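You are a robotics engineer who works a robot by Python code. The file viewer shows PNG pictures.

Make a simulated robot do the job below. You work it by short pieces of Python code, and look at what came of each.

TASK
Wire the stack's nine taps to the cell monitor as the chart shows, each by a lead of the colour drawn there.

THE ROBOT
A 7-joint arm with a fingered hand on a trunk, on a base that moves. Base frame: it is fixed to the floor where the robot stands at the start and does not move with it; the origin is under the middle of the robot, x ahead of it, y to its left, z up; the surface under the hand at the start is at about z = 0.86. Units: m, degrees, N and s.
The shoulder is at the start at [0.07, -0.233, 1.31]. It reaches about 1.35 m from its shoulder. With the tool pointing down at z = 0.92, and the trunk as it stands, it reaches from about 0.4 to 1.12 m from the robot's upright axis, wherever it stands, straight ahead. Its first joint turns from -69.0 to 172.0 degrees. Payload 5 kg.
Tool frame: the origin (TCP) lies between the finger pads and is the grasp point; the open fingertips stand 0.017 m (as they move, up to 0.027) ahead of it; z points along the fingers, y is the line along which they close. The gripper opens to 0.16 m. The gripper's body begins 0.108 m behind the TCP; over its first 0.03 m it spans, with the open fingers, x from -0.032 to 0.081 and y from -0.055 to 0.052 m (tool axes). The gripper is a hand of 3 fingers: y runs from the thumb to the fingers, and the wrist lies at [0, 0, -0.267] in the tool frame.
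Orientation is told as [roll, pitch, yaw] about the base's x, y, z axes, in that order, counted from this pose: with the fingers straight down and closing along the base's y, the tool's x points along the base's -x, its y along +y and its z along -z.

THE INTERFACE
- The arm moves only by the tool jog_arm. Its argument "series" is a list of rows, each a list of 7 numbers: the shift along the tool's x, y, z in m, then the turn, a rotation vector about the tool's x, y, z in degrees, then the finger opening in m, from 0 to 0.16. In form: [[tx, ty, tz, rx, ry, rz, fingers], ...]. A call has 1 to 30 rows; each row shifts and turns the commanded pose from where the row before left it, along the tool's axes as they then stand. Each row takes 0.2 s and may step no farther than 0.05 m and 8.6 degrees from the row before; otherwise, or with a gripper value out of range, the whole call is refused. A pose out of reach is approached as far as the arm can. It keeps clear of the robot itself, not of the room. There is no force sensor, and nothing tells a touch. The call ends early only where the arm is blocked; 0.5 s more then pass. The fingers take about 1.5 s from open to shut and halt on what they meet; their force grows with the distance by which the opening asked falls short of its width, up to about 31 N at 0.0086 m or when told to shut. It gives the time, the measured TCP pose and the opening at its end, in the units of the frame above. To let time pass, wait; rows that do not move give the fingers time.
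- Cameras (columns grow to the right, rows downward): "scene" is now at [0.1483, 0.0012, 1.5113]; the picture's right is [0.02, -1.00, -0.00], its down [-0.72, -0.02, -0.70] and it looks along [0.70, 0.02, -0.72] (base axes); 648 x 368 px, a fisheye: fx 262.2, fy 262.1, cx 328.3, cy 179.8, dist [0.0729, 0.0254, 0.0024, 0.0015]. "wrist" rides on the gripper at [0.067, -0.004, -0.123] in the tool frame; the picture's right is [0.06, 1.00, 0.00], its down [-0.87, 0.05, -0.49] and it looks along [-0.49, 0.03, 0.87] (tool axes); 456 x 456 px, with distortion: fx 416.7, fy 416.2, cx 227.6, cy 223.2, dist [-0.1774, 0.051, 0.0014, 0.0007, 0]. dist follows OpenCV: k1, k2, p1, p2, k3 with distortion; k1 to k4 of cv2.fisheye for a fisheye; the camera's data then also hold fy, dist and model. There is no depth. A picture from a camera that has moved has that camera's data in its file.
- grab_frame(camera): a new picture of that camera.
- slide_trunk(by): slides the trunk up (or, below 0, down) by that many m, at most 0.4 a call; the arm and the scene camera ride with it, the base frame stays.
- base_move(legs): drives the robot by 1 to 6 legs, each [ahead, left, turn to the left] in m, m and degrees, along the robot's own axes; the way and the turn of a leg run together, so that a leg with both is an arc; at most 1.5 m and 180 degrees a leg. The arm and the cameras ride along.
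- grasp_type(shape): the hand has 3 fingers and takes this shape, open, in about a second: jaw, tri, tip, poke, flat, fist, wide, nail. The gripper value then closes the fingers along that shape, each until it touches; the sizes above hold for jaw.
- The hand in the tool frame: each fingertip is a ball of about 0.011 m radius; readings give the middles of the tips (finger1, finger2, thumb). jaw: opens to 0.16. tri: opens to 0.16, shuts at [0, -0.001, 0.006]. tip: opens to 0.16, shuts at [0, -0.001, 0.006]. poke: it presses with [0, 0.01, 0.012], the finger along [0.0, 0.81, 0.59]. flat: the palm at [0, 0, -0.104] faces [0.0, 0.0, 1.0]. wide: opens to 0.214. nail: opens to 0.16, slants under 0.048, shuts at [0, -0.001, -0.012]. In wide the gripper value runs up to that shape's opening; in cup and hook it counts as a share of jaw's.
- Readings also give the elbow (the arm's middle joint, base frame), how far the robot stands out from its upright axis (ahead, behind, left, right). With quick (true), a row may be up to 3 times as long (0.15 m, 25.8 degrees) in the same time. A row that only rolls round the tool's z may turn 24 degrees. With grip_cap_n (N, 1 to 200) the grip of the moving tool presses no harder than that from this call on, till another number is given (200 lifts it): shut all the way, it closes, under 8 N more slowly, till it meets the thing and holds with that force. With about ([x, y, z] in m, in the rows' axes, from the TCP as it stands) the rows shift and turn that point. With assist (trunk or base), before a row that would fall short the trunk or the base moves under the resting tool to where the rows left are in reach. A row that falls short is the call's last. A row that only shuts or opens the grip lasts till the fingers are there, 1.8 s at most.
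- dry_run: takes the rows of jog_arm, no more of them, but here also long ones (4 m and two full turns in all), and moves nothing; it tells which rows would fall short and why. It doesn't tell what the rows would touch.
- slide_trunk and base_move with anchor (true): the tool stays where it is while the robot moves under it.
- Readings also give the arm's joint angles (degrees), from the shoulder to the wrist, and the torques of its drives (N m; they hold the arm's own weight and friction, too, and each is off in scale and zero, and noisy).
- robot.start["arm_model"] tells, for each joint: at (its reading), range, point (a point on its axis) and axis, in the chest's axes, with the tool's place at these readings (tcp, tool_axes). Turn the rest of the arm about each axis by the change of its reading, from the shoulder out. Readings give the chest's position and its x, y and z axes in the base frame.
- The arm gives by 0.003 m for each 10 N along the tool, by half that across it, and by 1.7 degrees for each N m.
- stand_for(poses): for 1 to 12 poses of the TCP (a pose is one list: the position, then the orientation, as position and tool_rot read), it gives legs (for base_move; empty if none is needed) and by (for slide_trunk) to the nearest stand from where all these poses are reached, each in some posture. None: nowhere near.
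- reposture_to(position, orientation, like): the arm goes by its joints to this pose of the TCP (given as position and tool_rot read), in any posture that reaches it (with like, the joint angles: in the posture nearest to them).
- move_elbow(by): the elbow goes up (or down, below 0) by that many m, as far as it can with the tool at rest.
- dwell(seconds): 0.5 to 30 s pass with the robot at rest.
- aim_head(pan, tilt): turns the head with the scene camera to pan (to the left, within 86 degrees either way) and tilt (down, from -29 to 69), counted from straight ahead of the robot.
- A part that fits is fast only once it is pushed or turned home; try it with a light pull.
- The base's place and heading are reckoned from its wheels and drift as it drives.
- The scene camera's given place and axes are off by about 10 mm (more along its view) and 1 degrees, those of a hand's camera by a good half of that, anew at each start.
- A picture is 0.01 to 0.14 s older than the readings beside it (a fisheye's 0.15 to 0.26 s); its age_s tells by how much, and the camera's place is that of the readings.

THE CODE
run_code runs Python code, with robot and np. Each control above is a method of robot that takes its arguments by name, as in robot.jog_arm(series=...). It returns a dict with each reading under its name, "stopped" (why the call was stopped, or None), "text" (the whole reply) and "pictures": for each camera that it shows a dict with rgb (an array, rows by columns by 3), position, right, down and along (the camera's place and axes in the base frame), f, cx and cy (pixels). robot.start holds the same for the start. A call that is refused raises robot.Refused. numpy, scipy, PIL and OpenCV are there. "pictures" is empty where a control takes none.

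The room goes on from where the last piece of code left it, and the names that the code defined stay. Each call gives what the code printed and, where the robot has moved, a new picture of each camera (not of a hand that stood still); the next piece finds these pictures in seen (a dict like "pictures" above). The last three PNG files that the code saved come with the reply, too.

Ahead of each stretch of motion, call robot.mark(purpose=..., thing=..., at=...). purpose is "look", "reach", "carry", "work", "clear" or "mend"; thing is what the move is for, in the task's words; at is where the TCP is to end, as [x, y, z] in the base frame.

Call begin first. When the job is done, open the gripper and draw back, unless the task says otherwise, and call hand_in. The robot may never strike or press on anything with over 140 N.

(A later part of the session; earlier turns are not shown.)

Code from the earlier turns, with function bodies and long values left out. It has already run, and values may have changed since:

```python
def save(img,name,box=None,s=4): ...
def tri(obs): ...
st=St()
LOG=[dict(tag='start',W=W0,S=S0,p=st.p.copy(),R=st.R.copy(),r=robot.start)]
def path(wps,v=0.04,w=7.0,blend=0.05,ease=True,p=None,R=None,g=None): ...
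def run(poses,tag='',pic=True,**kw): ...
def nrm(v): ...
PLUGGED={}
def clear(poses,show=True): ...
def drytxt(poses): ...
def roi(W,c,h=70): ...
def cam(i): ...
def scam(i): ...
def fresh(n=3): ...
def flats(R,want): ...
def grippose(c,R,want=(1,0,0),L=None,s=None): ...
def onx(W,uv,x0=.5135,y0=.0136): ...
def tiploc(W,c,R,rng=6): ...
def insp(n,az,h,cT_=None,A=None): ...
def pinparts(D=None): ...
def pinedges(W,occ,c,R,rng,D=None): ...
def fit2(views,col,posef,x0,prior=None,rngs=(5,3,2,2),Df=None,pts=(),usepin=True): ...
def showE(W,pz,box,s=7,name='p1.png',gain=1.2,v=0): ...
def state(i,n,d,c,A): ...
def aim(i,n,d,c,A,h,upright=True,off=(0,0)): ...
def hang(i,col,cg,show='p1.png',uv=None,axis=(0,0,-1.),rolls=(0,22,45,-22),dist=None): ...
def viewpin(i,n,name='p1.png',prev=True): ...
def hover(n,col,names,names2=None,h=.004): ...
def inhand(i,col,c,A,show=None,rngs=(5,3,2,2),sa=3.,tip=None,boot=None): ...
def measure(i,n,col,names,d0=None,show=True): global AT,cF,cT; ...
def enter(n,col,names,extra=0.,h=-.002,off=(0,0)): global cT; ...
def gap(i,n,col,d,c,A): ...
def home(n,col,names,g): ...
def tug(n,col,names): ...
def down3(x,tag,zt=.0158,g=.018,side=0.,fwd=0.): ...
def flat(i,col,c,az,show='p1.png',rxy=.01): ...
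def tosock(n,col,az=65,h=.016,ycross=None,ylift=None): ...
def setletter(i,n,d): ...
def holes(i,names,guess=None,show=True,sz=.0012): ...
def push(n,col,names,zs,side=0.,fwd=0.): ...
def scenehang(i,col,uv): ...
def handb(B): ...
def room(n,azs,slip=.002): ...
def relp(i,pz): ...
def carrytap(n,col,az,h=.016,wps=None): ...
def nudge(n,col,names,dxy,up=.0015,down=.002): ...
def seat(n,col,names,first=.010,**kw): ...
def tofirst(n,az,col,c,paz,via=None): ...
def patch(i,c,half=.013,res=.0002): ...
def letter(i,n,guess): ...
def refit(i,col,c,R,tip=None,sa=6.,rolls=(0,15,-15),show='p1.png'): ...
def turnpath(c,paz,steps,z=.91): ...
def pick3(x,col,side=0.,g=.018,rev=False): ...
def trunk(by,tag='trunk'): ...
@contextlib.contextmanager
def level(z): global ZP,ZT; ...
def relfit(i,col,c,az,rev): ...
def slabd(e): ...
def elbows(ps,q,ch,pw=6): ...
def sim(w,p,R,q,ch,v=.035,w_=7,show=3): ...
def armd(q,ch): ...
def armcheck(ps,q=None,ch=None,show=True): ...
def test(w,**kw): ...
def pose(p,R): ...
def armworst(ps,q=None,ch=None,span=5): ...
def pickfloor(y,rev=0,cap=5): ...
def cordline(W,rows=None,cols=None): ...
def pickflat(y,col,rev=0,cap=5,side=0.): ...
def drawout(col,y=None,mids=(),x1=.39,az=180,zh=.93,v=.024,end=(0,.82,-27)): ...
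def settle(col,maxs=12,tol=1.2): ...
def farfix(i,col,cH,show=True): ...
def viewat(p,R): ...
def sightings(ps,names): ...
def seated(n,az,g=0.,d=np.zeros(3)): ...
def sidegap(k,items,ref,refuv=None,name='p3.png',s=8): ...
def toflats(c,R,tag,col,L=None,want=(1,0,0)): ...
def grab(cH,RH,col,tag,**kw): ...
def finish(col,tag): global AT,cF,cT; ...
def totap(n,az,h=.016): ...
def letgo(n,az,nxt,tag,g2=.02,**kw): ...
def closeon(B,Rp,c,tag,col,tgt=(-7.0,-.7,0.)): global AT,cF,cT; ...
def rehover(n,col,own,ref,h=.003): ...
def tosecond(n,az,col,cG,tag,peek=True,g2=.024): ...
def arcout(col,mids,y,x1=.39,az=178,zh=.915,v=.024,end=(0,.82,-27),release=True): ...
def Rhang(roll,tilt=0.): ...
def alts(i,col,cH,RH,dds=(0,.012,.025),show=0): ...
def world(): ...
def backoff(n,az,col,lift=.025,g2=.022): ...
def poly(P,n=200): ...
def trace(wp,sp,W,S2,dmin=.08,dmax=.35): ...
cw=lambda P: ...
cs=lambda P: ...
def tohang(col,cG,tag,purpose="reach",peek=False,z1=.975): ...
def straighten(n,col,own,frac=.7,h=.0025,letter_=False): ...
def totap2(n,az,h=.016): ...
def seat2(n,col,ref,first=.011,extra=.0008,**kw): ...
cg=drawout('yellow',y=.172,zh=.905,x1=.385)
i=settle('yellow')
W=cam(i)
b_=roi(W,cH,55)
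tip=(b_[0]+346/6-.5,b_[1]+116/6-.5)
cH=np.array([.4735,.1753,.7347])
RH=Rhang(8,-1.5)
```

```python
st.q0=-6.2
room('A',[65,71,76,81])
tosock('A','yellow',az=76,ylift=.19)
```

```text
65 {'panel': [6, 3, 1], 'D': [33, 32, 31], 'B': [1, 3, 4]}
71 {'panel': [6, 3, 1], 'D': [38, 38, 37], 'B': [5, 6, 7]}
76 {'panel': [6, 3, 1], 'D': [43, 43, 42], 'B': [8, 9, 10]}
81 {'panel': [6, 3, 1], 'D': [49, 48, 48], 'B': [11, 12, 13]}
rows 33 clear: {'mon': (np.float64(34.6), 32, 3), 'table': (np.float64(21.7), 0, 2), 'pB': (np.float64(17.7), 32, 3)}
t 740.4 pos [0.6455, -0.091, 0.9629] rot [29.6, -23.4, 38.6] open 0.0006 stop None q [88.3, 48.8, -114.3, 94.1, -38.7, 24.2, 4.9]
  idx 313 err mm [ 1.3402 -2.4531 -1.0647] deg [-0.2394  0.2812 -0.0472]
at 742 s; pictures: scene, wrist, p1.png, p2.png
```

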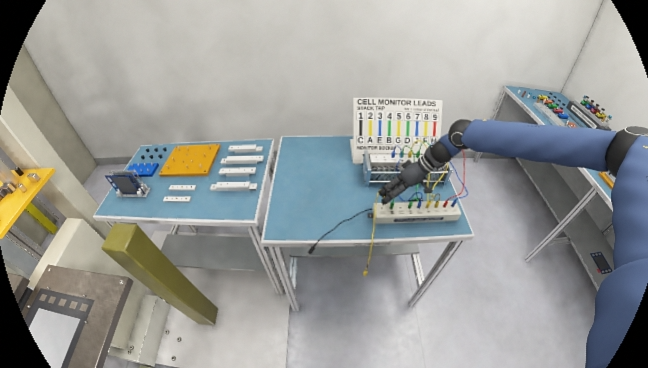

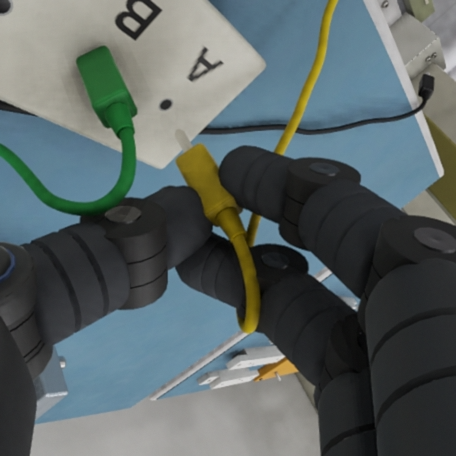

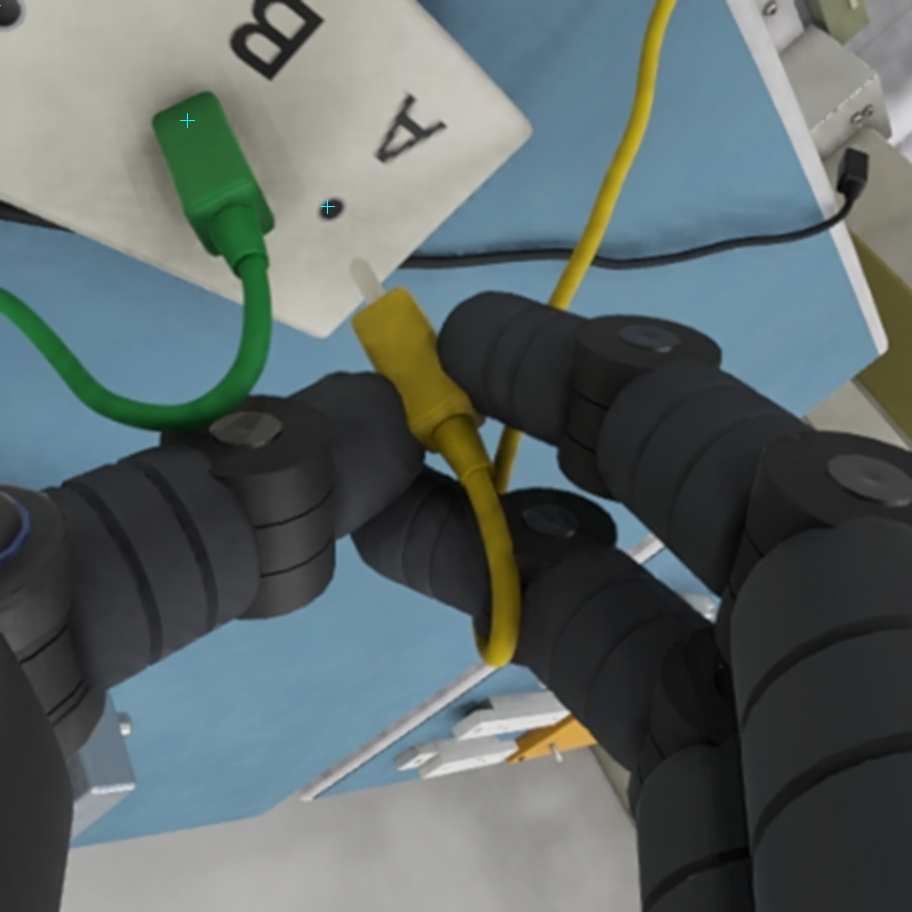

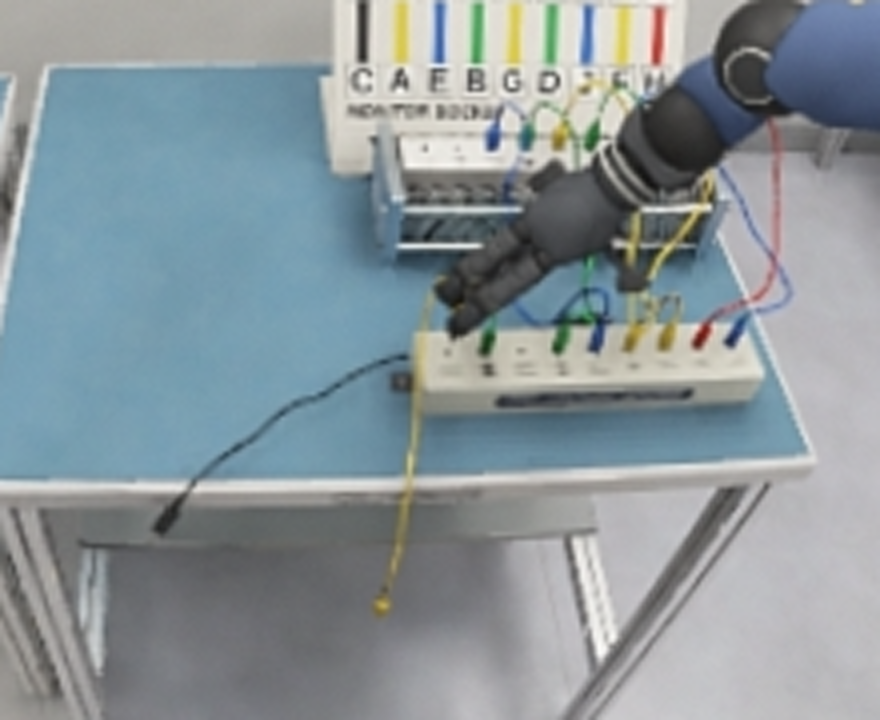

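```python
hover('A','yellow','A');i=len(LOG)-1;setletter(i,'A',st.d)
```

```text
A [165.3 104.2] area 91 contrast 131
  offset mm [0.11 1.3  0.01] res [[-0.0, -0.0]]
in hand 0.14 [67] [10.6  0.7  9.3] axis [ 0.378 -0.435  0.817] turn [-0.1 -2.1  0.2] tip [ 21.4 -11.6  32.4] balls [[-6.6, 12.5, 0.9], [-4.2, -15.3, 1.3]]
tip-hole mm [ 0.7 -1.1 16.3] tilt deg [0.1 1.9]
rows 3 clear: {'mon': (np.float64(22.5), 2, 3), 'pB': (np.float64(11.9), 2, 3)}
t 742.6 pos [0.6467, -0.0883, 0.9524] rot [28.1, -22.3, 39.1] open 0.0006 stop None q [88.0, 47.7, -114.6, 93.9, -39.4, 22.4, 5.2]
  idx 314 err mm [ 3.2291 -2.1865  0.7316] deg [-0.1033  0.2101 -0.1375]
   A [173.  119.1] area 101 contrast 135
  offset mm [-0.31  0.48  0.  ] res [[-0.0, -0.0]]
in hand 0.13 [66] [10.7  0.7  9.3] axis [ 0.377 -0.436  0.818] turn [ 0.  -0.1 -0.1] tip [ 21.3 -11.7  32.5] balls [[-6.6, 12.5, 1.0], [-4.2, -15.3, 1.3]]
tip-hole mm [1.1 1.1 4.9] tilt deg [0.1 0.1]
letter at [-21.7  -1.    0. ] area 53
at 743 s; pictures: scene, wrist, p1.png
```

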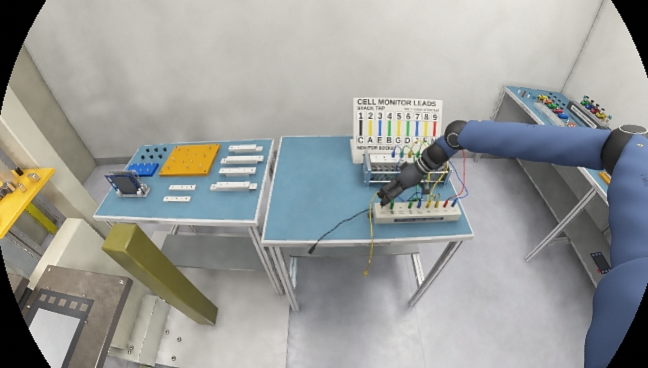

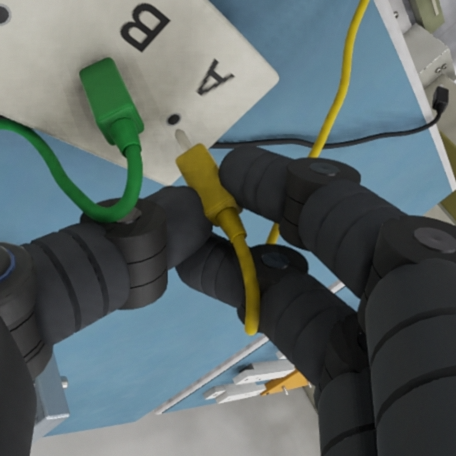

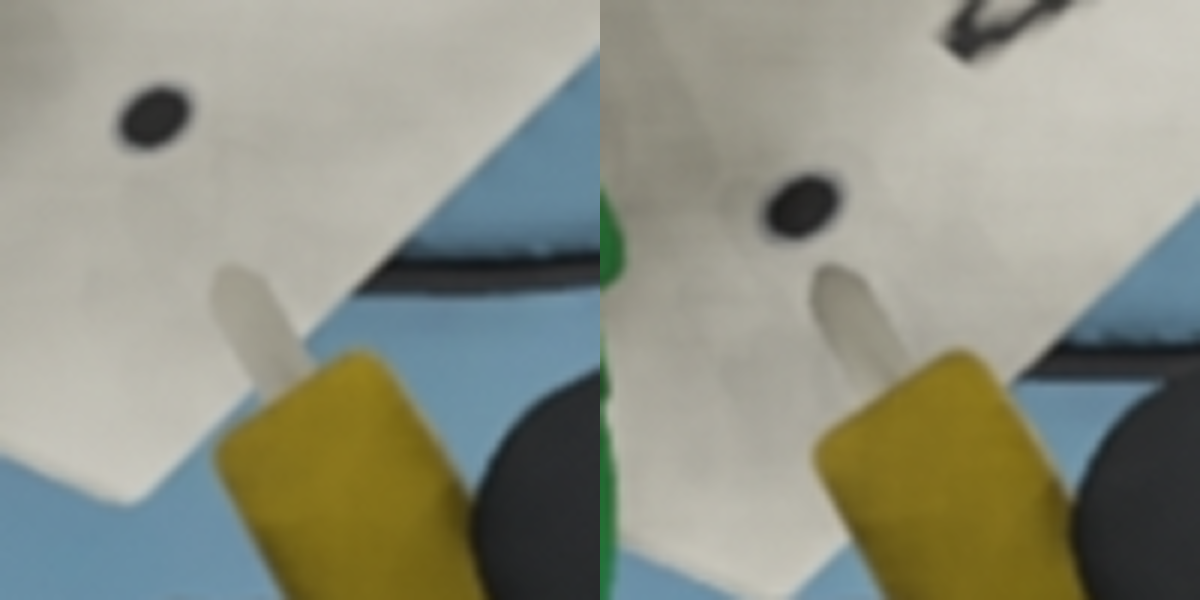

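```python
enter('A','yellow','@A',h=-.0015)
```

```text
tip-hole mm [1.1 1.1 4.9] tilt deg [0.1 0.1]
move [-1.1 -1.1 -6.4]
t 743.8 pos [0.6438, -0.0872, 0.9451] rot [28.1, -22.3, 39.1] open 0.0006 stop None q [87.5, 47.7, -114.7, 93.7, -39.1, 22.2, 4.9]
  idx 315 err mm [ 1.387   0.0094 -0.1644] deg [-0.1033  0.2101 -0.1375]
   letter area 55 of 53
in hand 0.14 [69] [10.7  0.7  9.1] axis [ 0.387 -0.439  0.811] turn [0.2 0.7 0.1] tip [ 21.7 -11.7  32.1] balls [[-6.5, 12.5, 0.9], [-4.1, -15.3, 1.4]]
[[0.0144, 0.0141, 0.0066], [-0.0149, 0.0009, 0.0021], [-0.0004, -0.0094, 0.0039]] [48.92, 6.09, 11.71, 1.57, 2.4, 0.24, 0.4]
at 744 s; pictures: scene, wrist, p1.png
```

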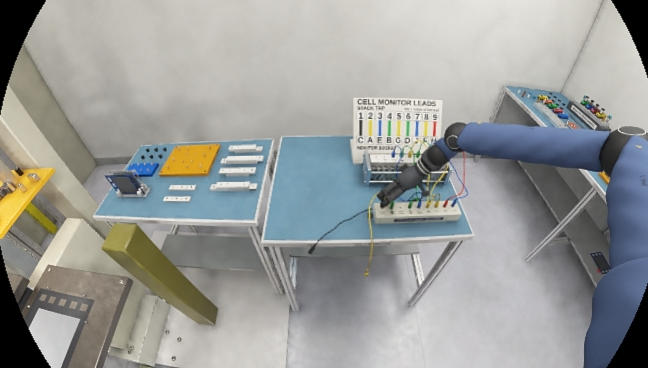

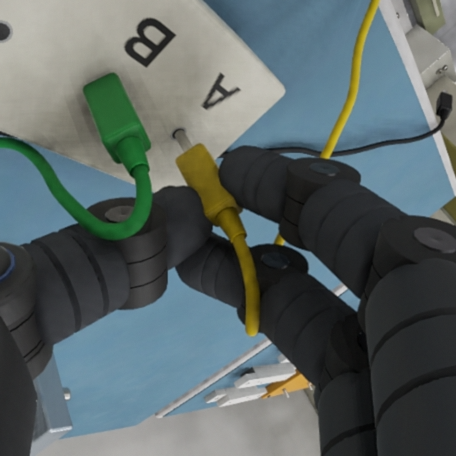

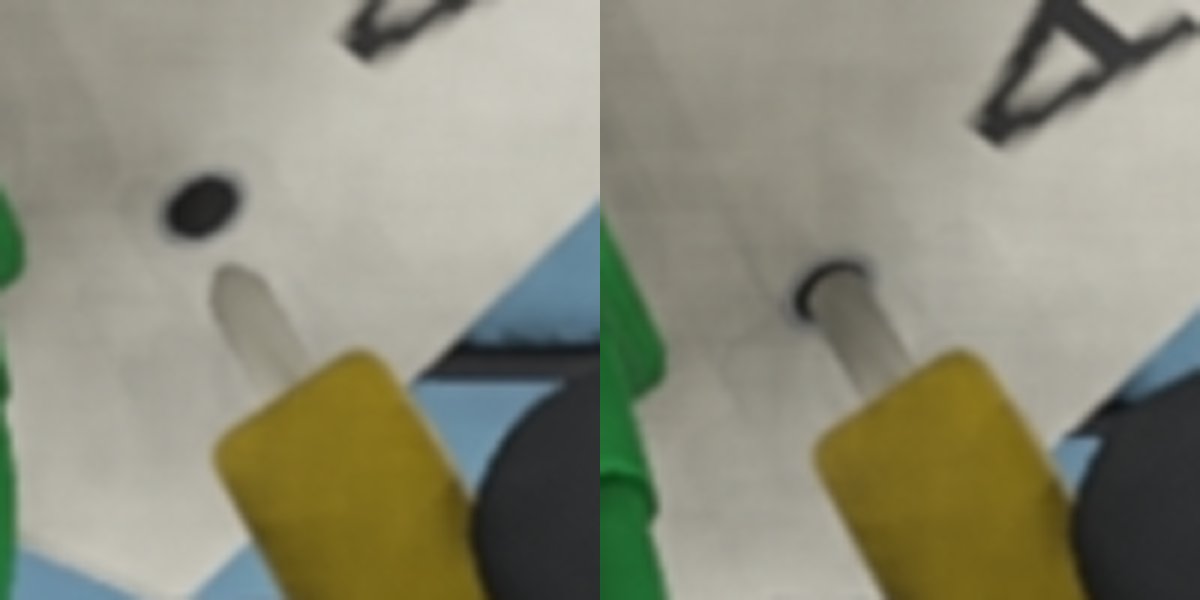

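```python
g=seat2('A','yellow','@A');print(g)
```

```text
t 744.8 pos [0.6456, -0.0873, 0.9376] rot [28.2, -22.3, 39.1] open 0.001 stop None q [86.8, 47.5, -114.7, 93.1, -38.7, 22.2, 4.5]
  idx 316 err mm [ 3.187  -0.0906  3.3356] deg [-0.0316  0.2685 -0.0994]
   letter area 57 of 53
[[0.0145, 0.0151, 0.0073], [-0.0149, 0.0009, 0.0021], [-0.0005, -0.0081, 0.0025]] [43.38, 4.26, 9.32, -0.17, 1.64, 0.1, 0.33]
gap mm 7.1 tilt [-0.3 -0.4] lat [-0.7 -0.2] 0.11 [40] 15
t 745.8 pos [0.6472, -0.0874, 0.9277] rot [28.3, -22.3, 38.9] open 0.0021 stop None q [85.9, 46.9, -114.6, 91.8, -38.4, 22.5, 3.9]
  idx 317 err mm [ 4.787  -0.1906  8.023 ] deg [ 0.0406  0.3268 -0.2613]
   letter area 60 of 53
[[0.0148, 0.0157, 0.0082], [-0.0148, 0.0015, 0.0018], [-0.0002, -0.0062, 0.0019]] [36.56, 4.31, 1.43, -0.22, 0.05, -1.58, 0.24]
gap mm 0.4 tilt [0.6 0. ] lat [-0.7  0.1] 0.1 [36] 15
lag 0.00800766812252407
t 746.8 pos [0.6467, -0.0884, 0.9288] rot [28.2, -22.3, 39.1] open 0.0012 stop None q [86.2, 47.1, -115.1, 92.5, -38.0, 22.0, 4.2]
  idx 318 err mm [ 4.287  -1.1906 -0.4   ] deg [-0.0316  0.2685 -0.0994]
   letter area 59 of 53
[48.04, 5.28, 12.02, 2.83, 2.18, 1.18, 0.2]
gap mm 0.2 tilt [0.1 0. ] lat [-0.8  0.2] 0.13 [36] 15
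0.00022367096895261558
at 747 s; pictures: scene, wrist, p2.png, p1.png
```

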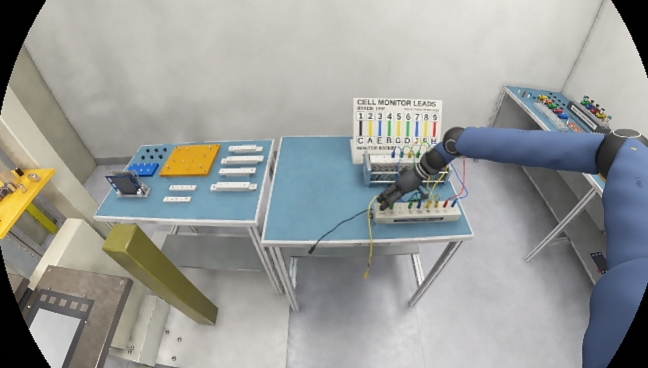

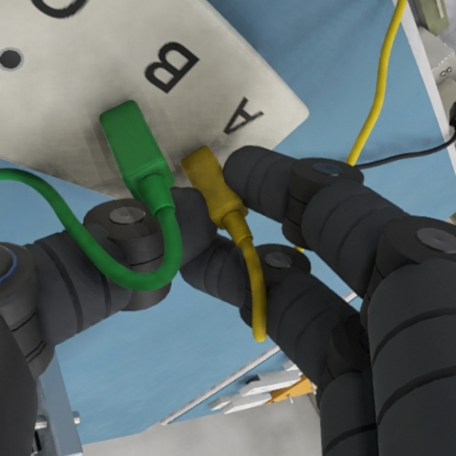

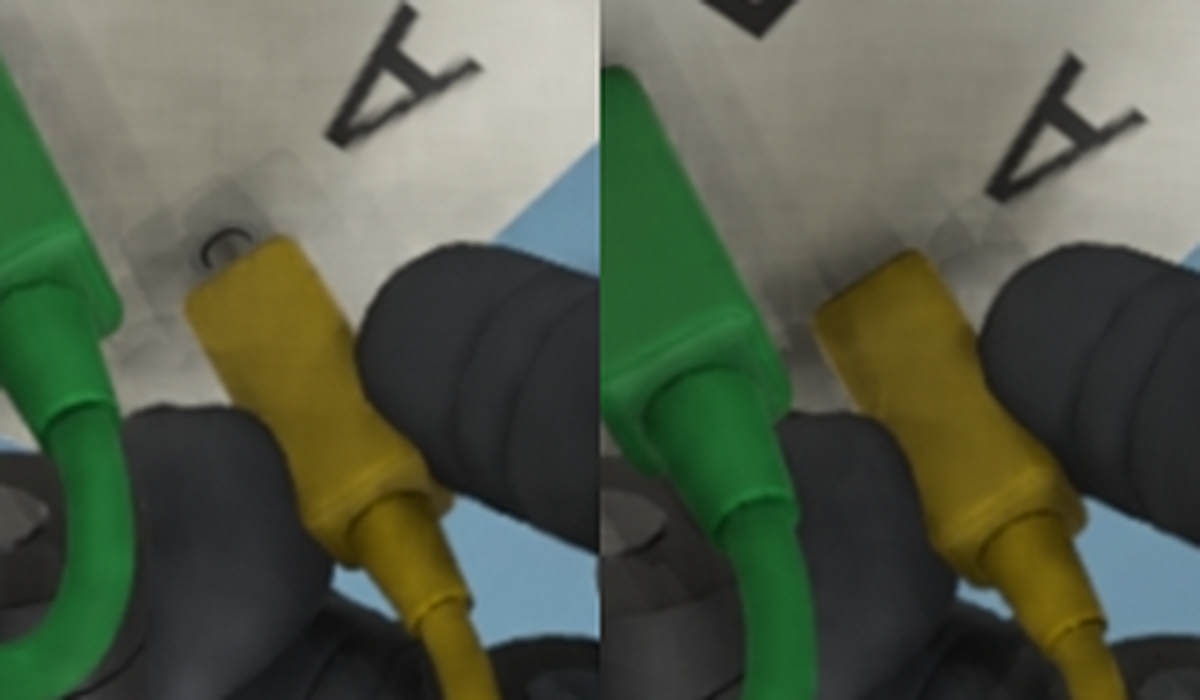

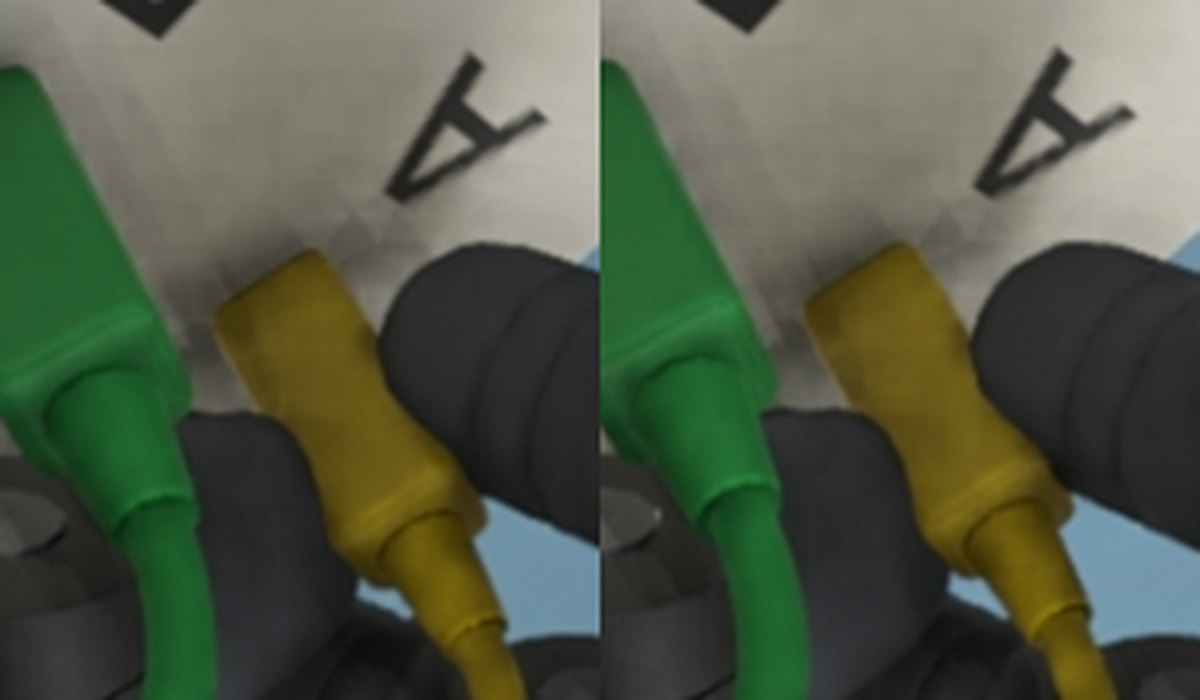

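```python
def relpath(p,R,a=.003,b=.005,c=.002,g1=.022,g2=.040):
    p1=p-R[:,2]*.010+R[:,0]*a+[0,0,.001];p2=p-R[:,2]*.022+R[:,0]*b+R[:,1]*c+[0,0,.005]
    return [(p,R,.013)]+path([(p1,R,g1),(p2,R,g2),(p2+[-.002,-.003,.03],R,.046),(p2+[-.008,-.008,.066],R,.044)],v=.016,p=p,g=.013,blend=.005)
for kw in (dict(),dict(a=.001,b=.002,c=0),dict(a=.002,b=.003,c=0,g2=.044)):
    ps=relpath(st.p+[.003,0,0],st.R,**kw);print(kw,[{k:round(float(v[0])*1e3,1) for k,v in clear([q],False).items() if v[0]<.012} for q in ps])
cG=scenehang(len(LOG)-1,'yellow',(366,274))+[.006,0,-.012]
```

```text
{} [{'mon': -1.0, 'pB': 10.5}, {'mon': 3.2, 'pB': 8.0}, {'pB': 5.5}, {'pB': 7.1}, {}, {}, {}, {}]
{'a': 0.001, 'b': 0.002, 'c': 0} [{'mon': -1.0, 'pB': 10.5}, {'mon': 3.9, 'pB': 9.3}, {'pB': 8.7}, {'pB': 10.6}, {}, {}, {}, {}]
{'a': 0.002, 'b': 0.003, 'c': 0, 'g2': 0.044} [{'mon': -1.0, 'pB': 10.5}, {'mon': 3.6, 'pB': 8.7}, {'pB': 8.6}, {'pB': 10.3}, {}, {}, {}, {}]
hanging plug near [[366. 274.]] [ 0.4953 -0.0504  0.6224]
at 747 s; pictures: none, as the robot has not moved
```

```python
def release(n,az,col,**kw):
    ps=relpath(st.p.copy(),st.R,**kw)
    robot.mark(purpose="clear",thing="the %s plug in %s %s"%(col,'tap' if n.isdigit() else 'socket',n),at=list(ps[-1][0]))
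    run(ps,n+'rel');PLUGGED[n]=az;return len(LOG)-1
k=release('A',76,'yellow',a=.002,b=.003,c=0,g2=.042)
save(cam(k)['rgb'],'p1.png',None,2)
```

```text
t 749.5 pos [0.6343, -0.1083, 1.0172] rot [28.2, -22.3, 39.1] open 0.0453 stop None q [92.9, 51.7, -114.0, 98.2, -43.2, 23.9, 6.3]
  idx 319 err mm [1.2475 1.3794 0.214 ] deg [-0.0316  0.2685 -0.0994]
at 749 s; pictures: scene, wrist, p1.png
```

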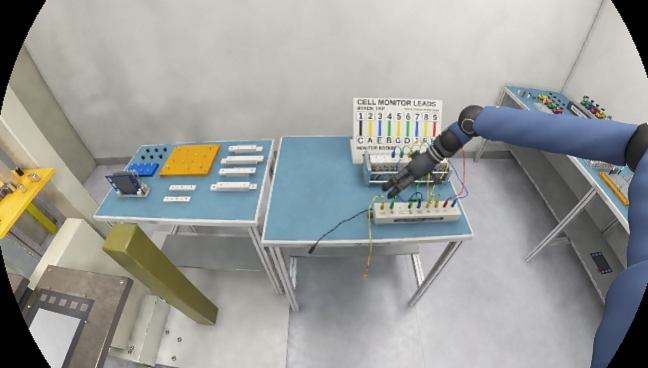

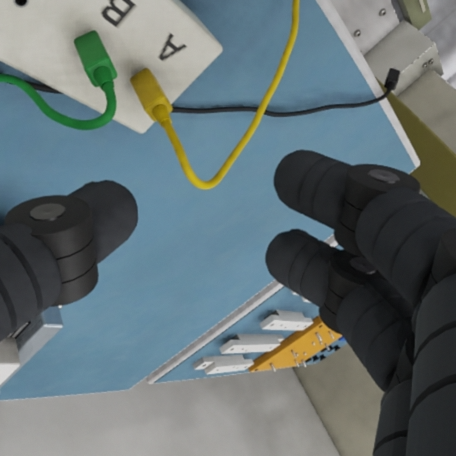

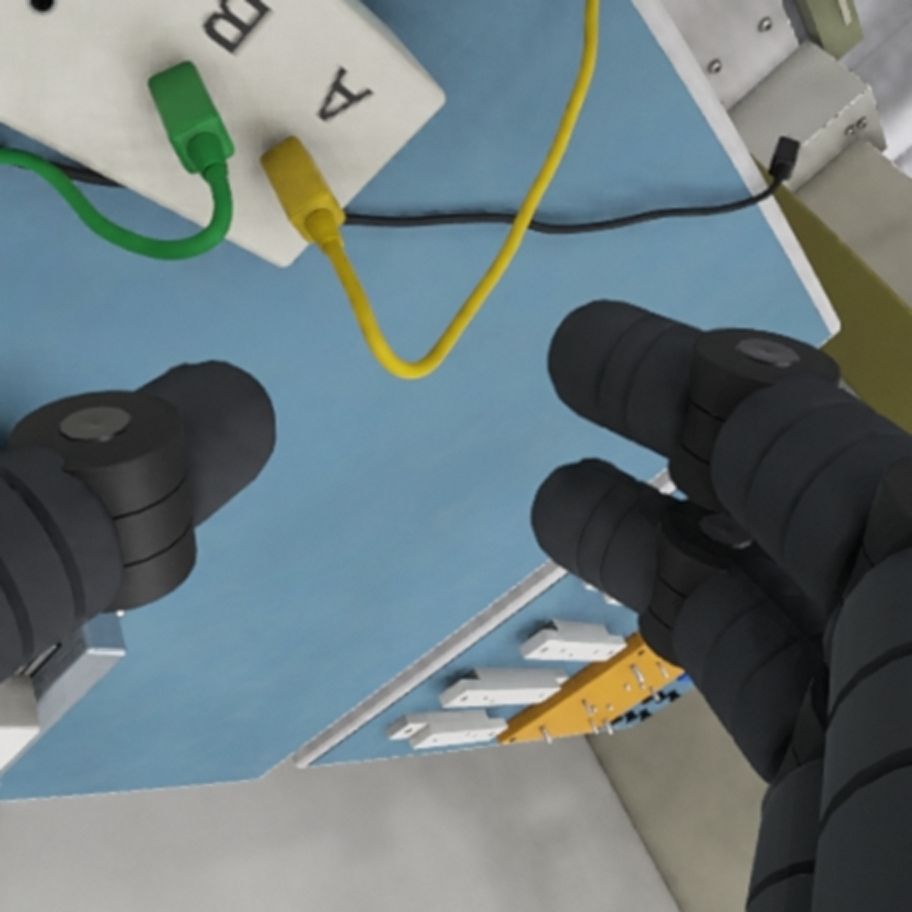

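```python
cG=scenehang(k,'yellow',(366,274))+[.006,0,-.012]
cH,RH=tohang('yellow',cG,'y1b',peek=True,z1=1.01)
sidegap(st.side,[('B','green'),('A','yellow')],'C',s=8)
al=alts(len(LOG)-1,'yellow',cH,RH,dds=(-.012,0,.012))
kside=st.side
```

```text
hanging plug near [[365. 275.]] [ 0.4952 -0.0474  0.6101]
rows 16 clear: {}
t 751.5 pos [0.4411, -0.092, 0.8951] rot [21.7, -25.1, -2.5] open 0.0388 stop None q [74.0, 62.0, -116.9, 129.0, -21.7, -36.4, 36.1]
  idx 320 err mm [ 2.8473 -2.0972  1.3302] deg [-0.1584  0.4901 -0.2214]
t 753.7 pos [0.4497, -0.0505, 0.6399] rot [19.5, -29.6, -31.8] open 0.0388 stop None q [50.4, 40.5, -118.8, 105.0, 9.6, -60.1, 40.3]
  idx 321 err mm [0.8973 0.9656 1.7193] deg [-0.1295  0.1037  0.0231]
spread px 0.1
   (0.16, [98]) c [ 0.4952 -0.046   0.6086] droop 88.0 az 274.5 left [-0.23  0.97 -0.04]
   (0.16, [98]) c [ 0.4952 -0.046   0.6086] droop 88.0 az 274.0 left [-0.23  0.97 -0.04]
   (0.17, [98]) c [ 0.4951 -0.046   0.6086] droop 87.9 az 275.9 left [-0.23  0.97 -0.04]
ref off px [ 1.45 -1.24]
B gap 1.30 az 57 [-0.    0.16] [43] 0.33
A gap 1.39 az 71 [-0.03  0.5 ] [51] 0.25
(0.16, [98]) c [ 0.4952 -0.046   0.6086] droop 88.0 az 274.4 left [-0.23  0.97 -0.04]
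(0.24, [62]) c [ 0.4722 -0.0429  0.6209] droop 60.1 az 348.3 left [ 0.12  0.99 -0.05]
at 754 s; pictures: scene, wrist, p1.png, p3.png, p2.png
```

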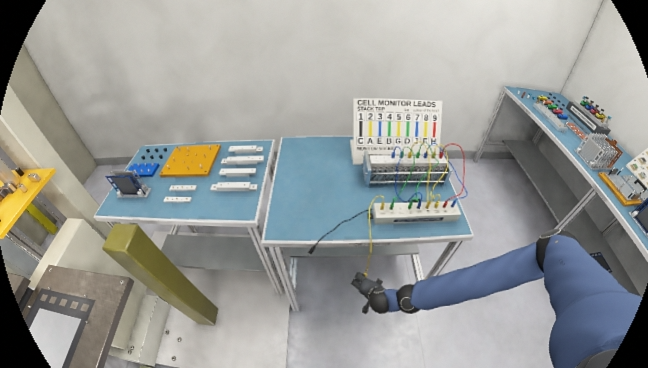

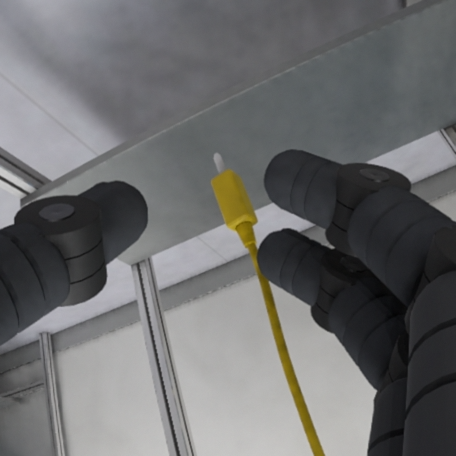

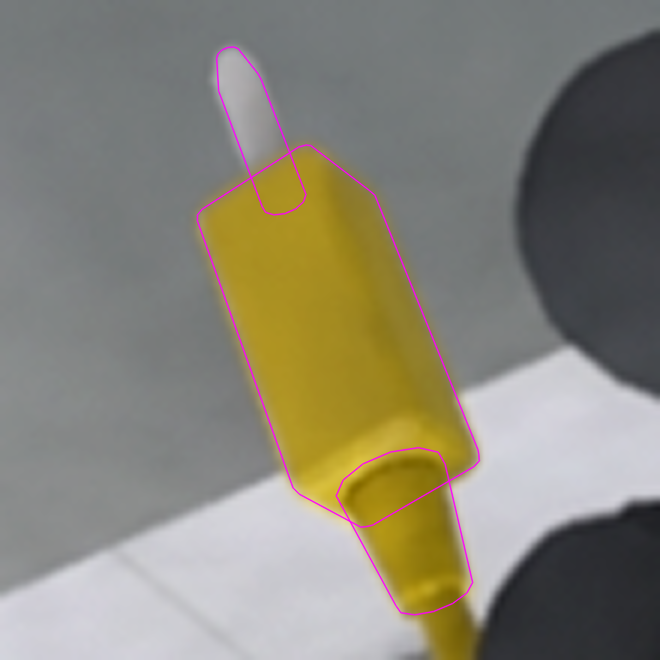

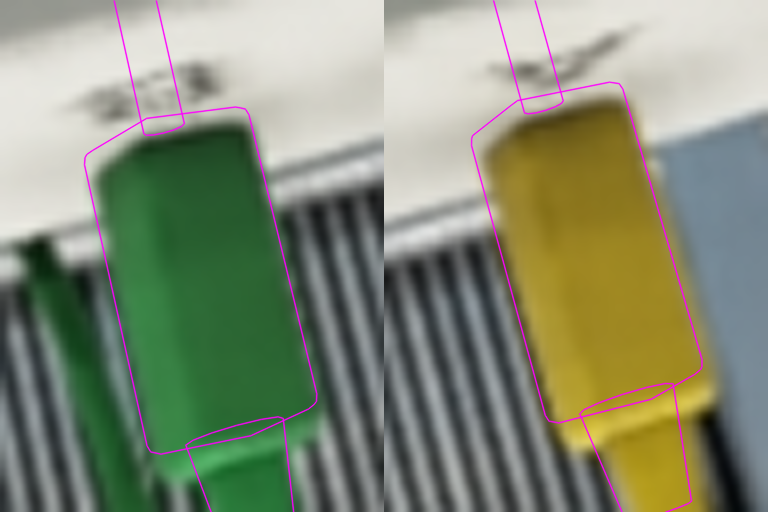

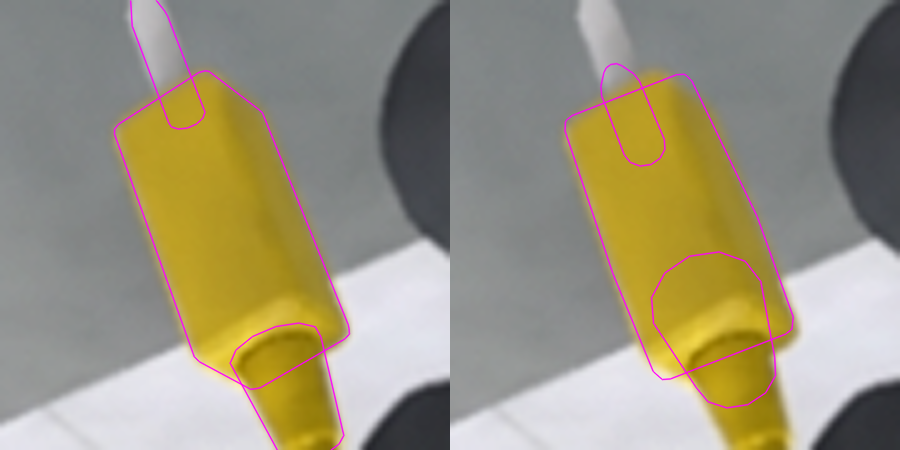

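```python
i=len(LOG)-1;cH=cH+nrm(cH-cam(i)['position'])*.003
st.q0=-6;robot.mark(purpose="reach",thing="the yellow lead's other plug, hanging at the edge",at=list(grippose(cH,RH)[0]))
c1,R1,B=grab(cH,RH,'yellow','y1b')
save(cam(kside)['rgb'],'p3.png',None,2)
```

```text
rows 5 clear: {}
t 755.1 pos [0.5039, -0.0469, 0.6235] rot [17.5, -30.1, -18.0] open 0.0388 stop None q [54.3, 39.3, -120.1, 99.0, 4.2, -48.3, 35.0]
  idx 322 err mm [3.1722 0.3436 1.2756] deg [ 0.0822  0.299  -0.3313]
two (0.19, [98, 125]) c [ 0.5015 -0.047   0.6045] droop 87.2 az 222.4 left [-0.34  0.94 -0.02]
one (0.19, [136]) c [ 0.496  -0.0467  0.6092] droop 87.9 az 255.9 left [-0.24  0.97 -0.03]
[[-11.3, 31.8, 9.0], [-2.5, -28.6, -5.0]]
NOT CLOSED [-6.9051  1.5962  2.002 ]
at 755 s; pictures: scene, wrist, p2.png, p3.png
```

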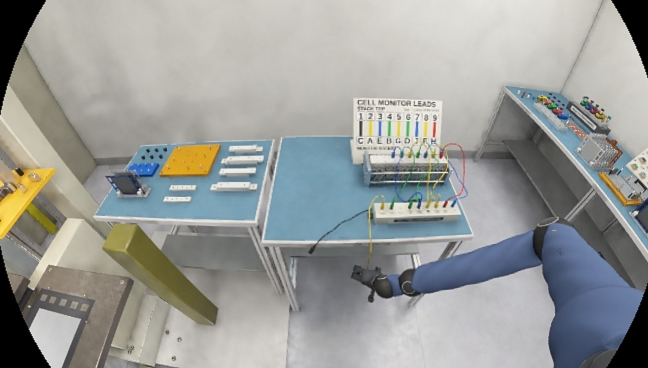

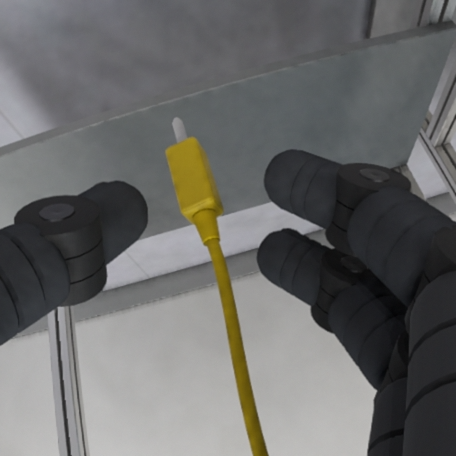

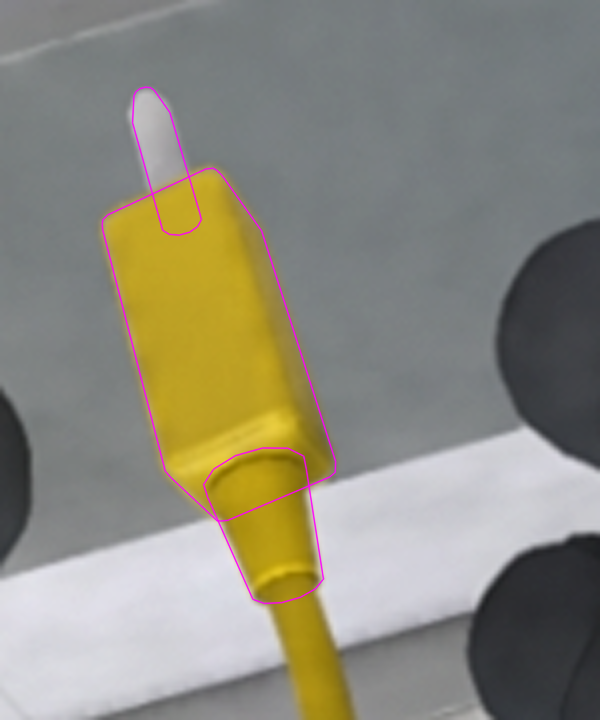

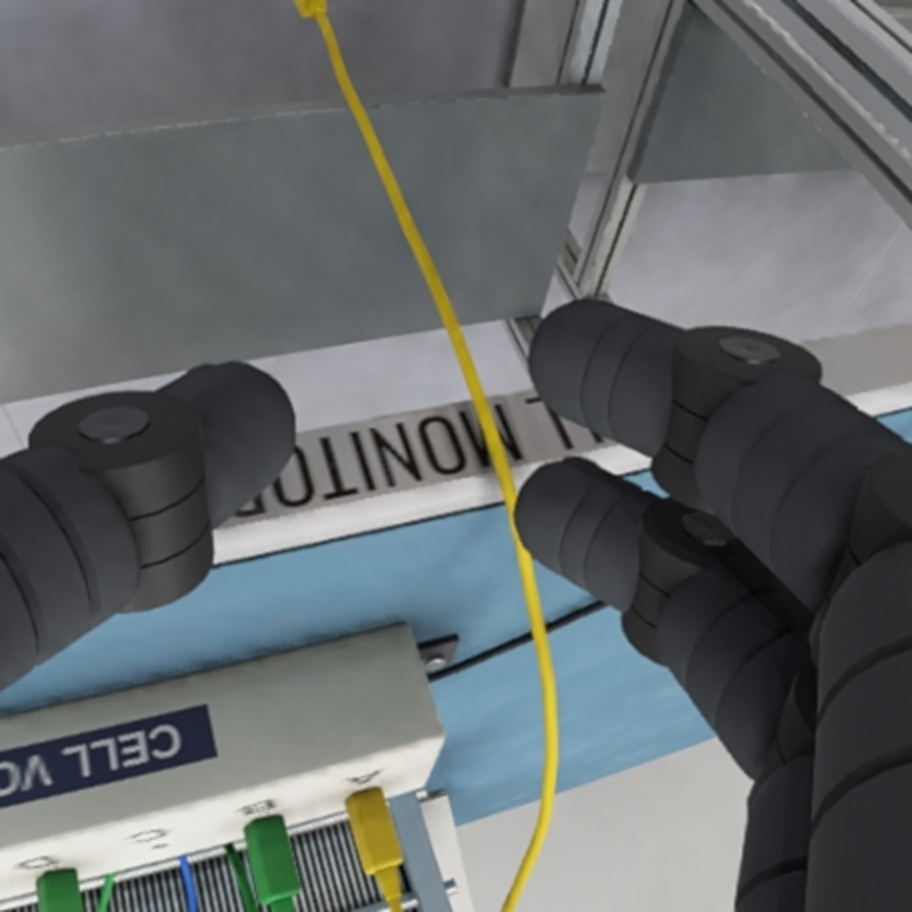

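```python
closeon(B,R1,c1,'y1bclose','yellow',tgt=(-7.5,-.7,0.))
```

```text
shift [-0.6 -2.3 -2. ]
t 757.6 pos [0.5008, -0.0493, 0.6243] rot [17.5, -30.1, -18.0] open 0.0032 stop None q [54.3, 39.5, -120.2, 99.2, 4.4, -48.3, 34.9]
  idx 323 err mm [1.4676 0.6256 1.3724] deg [ 0.0822  0.299  -0.3313]
[[0.015, 0.0124, 0.0065], [-0.0149, -0.0005, 0.0008], [-0.0003, -0.0099, 0.0033]]
in hand 0.19 [71] [11.  -1.1  8.2] axis [ 0.362 -0.461  0.81 ] turn [ 3.8 -0.  -2.9] tip [ 21.3 -14.2  31.2] balls [[-6.2, 12.7, 1.3], [-4.1, -14.4, 2.4]]
at 758 s; pictures: scene, wrist, p1.png
```

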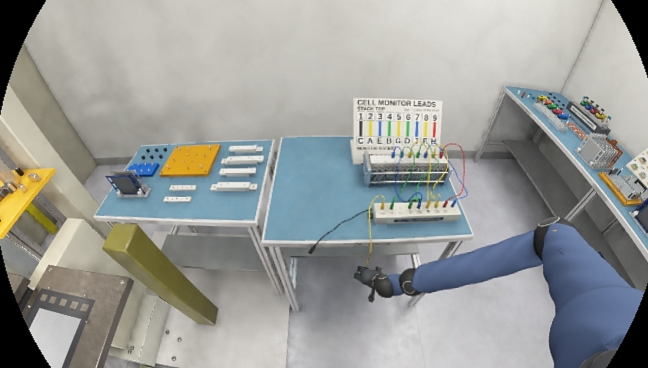

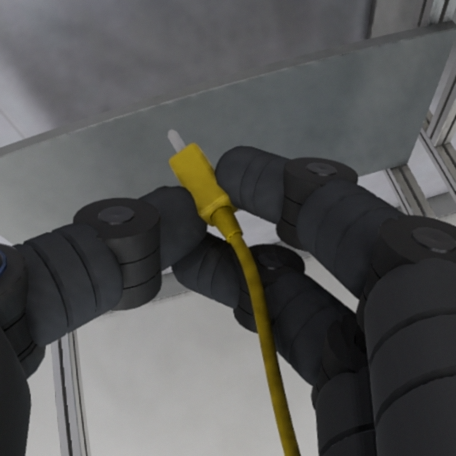

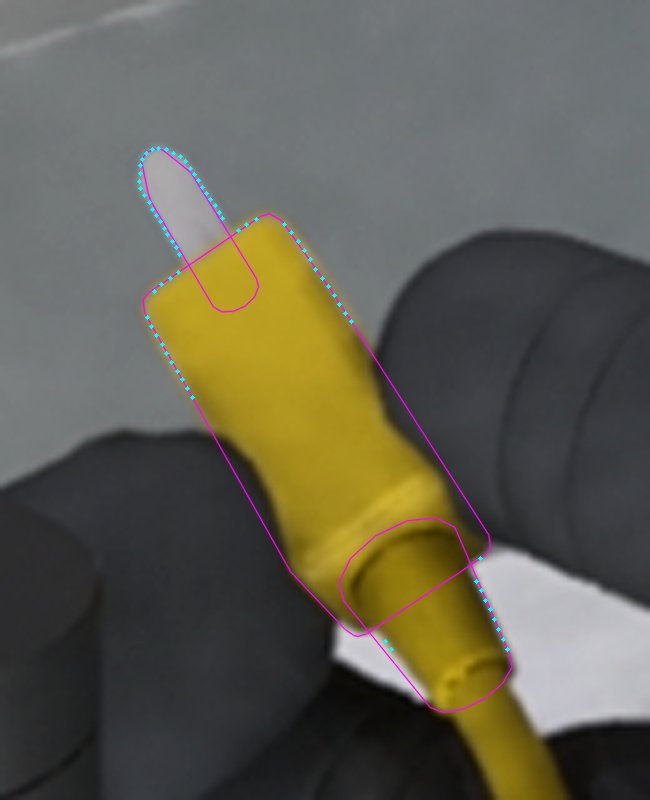

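```python
st.q0=-5.2
for n_,v in world().items():
    if n_[0]!='p': print(n_,v[0].round(3),v[1].round(3))
room('2',[290,296,302,308])
for az in (296,300,305):
    ps=path(totap('2',az),v=.037,w=6,blend=.04);clear(ps);print(az,drytxt(ps)[:200]);clear([(*insp('2',az,-.018),.008)])
```

```text
mon [ 0.637 -0.228  0.884] [0.036 0.174 0.023]
knob [ 0.622 -0.044  0.866] [0.014 0.012 0.005]
stack [ 0.857 -0.217  0.913] [0.064 0.182 0.051]
strip [ 0.852 -0.217  0.96 ] [0.026 0.167 0.014]
chart [ 1.   -0.17  1.01] [0.008 0.195 0.16 ]
chart2 [ 1.08 -0.17  1.  ] [0.008 0.195 0.16 ]
table [ 0.835 -0.03   0.843] [0.32  0.41  0.019]
table2 [0.89  0.767 0.843] [0.32  0.36  0.022]
legL [0.531 0.319 0.42 ] [0.022 0.022 0.41 ]
290 {'panel': [5, 3, 0], '5': [73, 70, 68], '4': [38, 34, 32], '3': [5, 0, -1]}
296 {'panel': [5, 3, 0], '5': [72, 70, 69], '4': [37, 34, 33], '3': [3, -1, 0]}
302 {'panel': [5, 3, 0], '5': [71, 70, 70], '4': [36, 34, 35], '3': [2, -1, 2]}
308 {'panel': [5, 3, 0], '5': [70, 70, 71], '4': [35, 34, 36], '3': [0, -1, 5]}
rows 28 clear: {'strip': (np.float64(32.3), 27, 3), 'table': (np.float64(32.4), 5, 2), 'p3': (np.float64(20.0), 27, 3)}
296 every row is in reach
rows 1 clear: {'stack': (np.float64(8.3), 0, 3), 'strip': (np.float64(-1.7), 0, 3), 'p4': (np.float64(32.0), 0, 2), 'p3': (np.float64(-3.1), 0, 2)}
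rows 27 clear: {'strip': (np.float64(32.3), 26, 3), 'table': (np.float64(32.5), 5, 2), 'p3': (np.float64(18.8), 26, 3)}
300 every row is in reach
rows 1 clear: {'stack': (np.float64(8.3), 0, 3), 'strip': (np.float64(-1.7), 0, 3), 'p4': (np.float64(32.7), 0, 2), 'p3': (np.float64(-1.8), 0, 2)}
rows 27 clear: {'strip': (np.float64(32.3), 26, 3), 'table': (np.float64(32.5), 5, 2), 'p3': (np.float64(17.4), 26, 3)}
305 every row is in reach
rows 1 clear: {'stack': (np.float64(8.3), 0, 3), 'strip': (np.float64(-1.7), 0, 3), 'p4': (np.float64(33.7), 0, 2), 'p3': (np.float64(-0.0), 0, 2)}
at 758 s; pictures: scene, wrist
```

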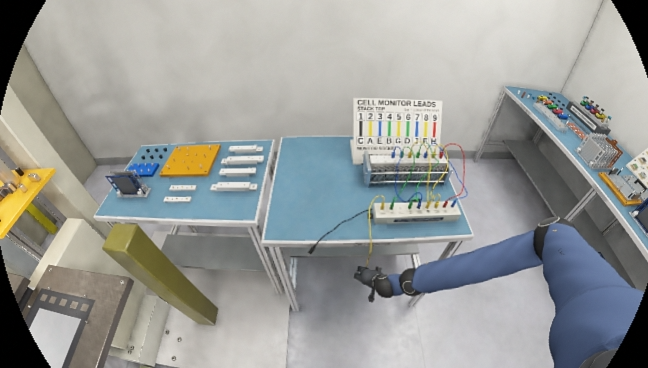

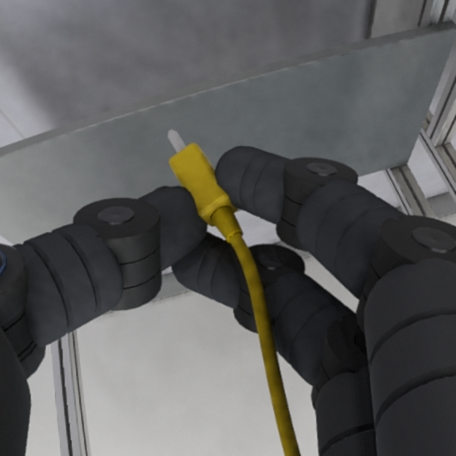

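```python
carrytap('2','yellow',295)
```

```text
rows 28 clear: {'strip': (np.float64(32.3), 27, 3), 'table': (np.float64(32.4), 5, 2), 'p3': (np.float64(20.3), 27, 3)}
t 764.3 pos [0.854, -0.12, 1.0283] rot [29.5, -21.2, -102.1] open 0.0031 stop None q [99.2, 17.0, -126.3, 79.3, -69.5, -19.7, 160.7]
  idx 324 err mm [ 1.9275 -1.8813 -0.5747] deg [ 0.0318  0.1082 -0.0734]
at 766 s; pictures: scene, wrist, p1.png, p2.png
```

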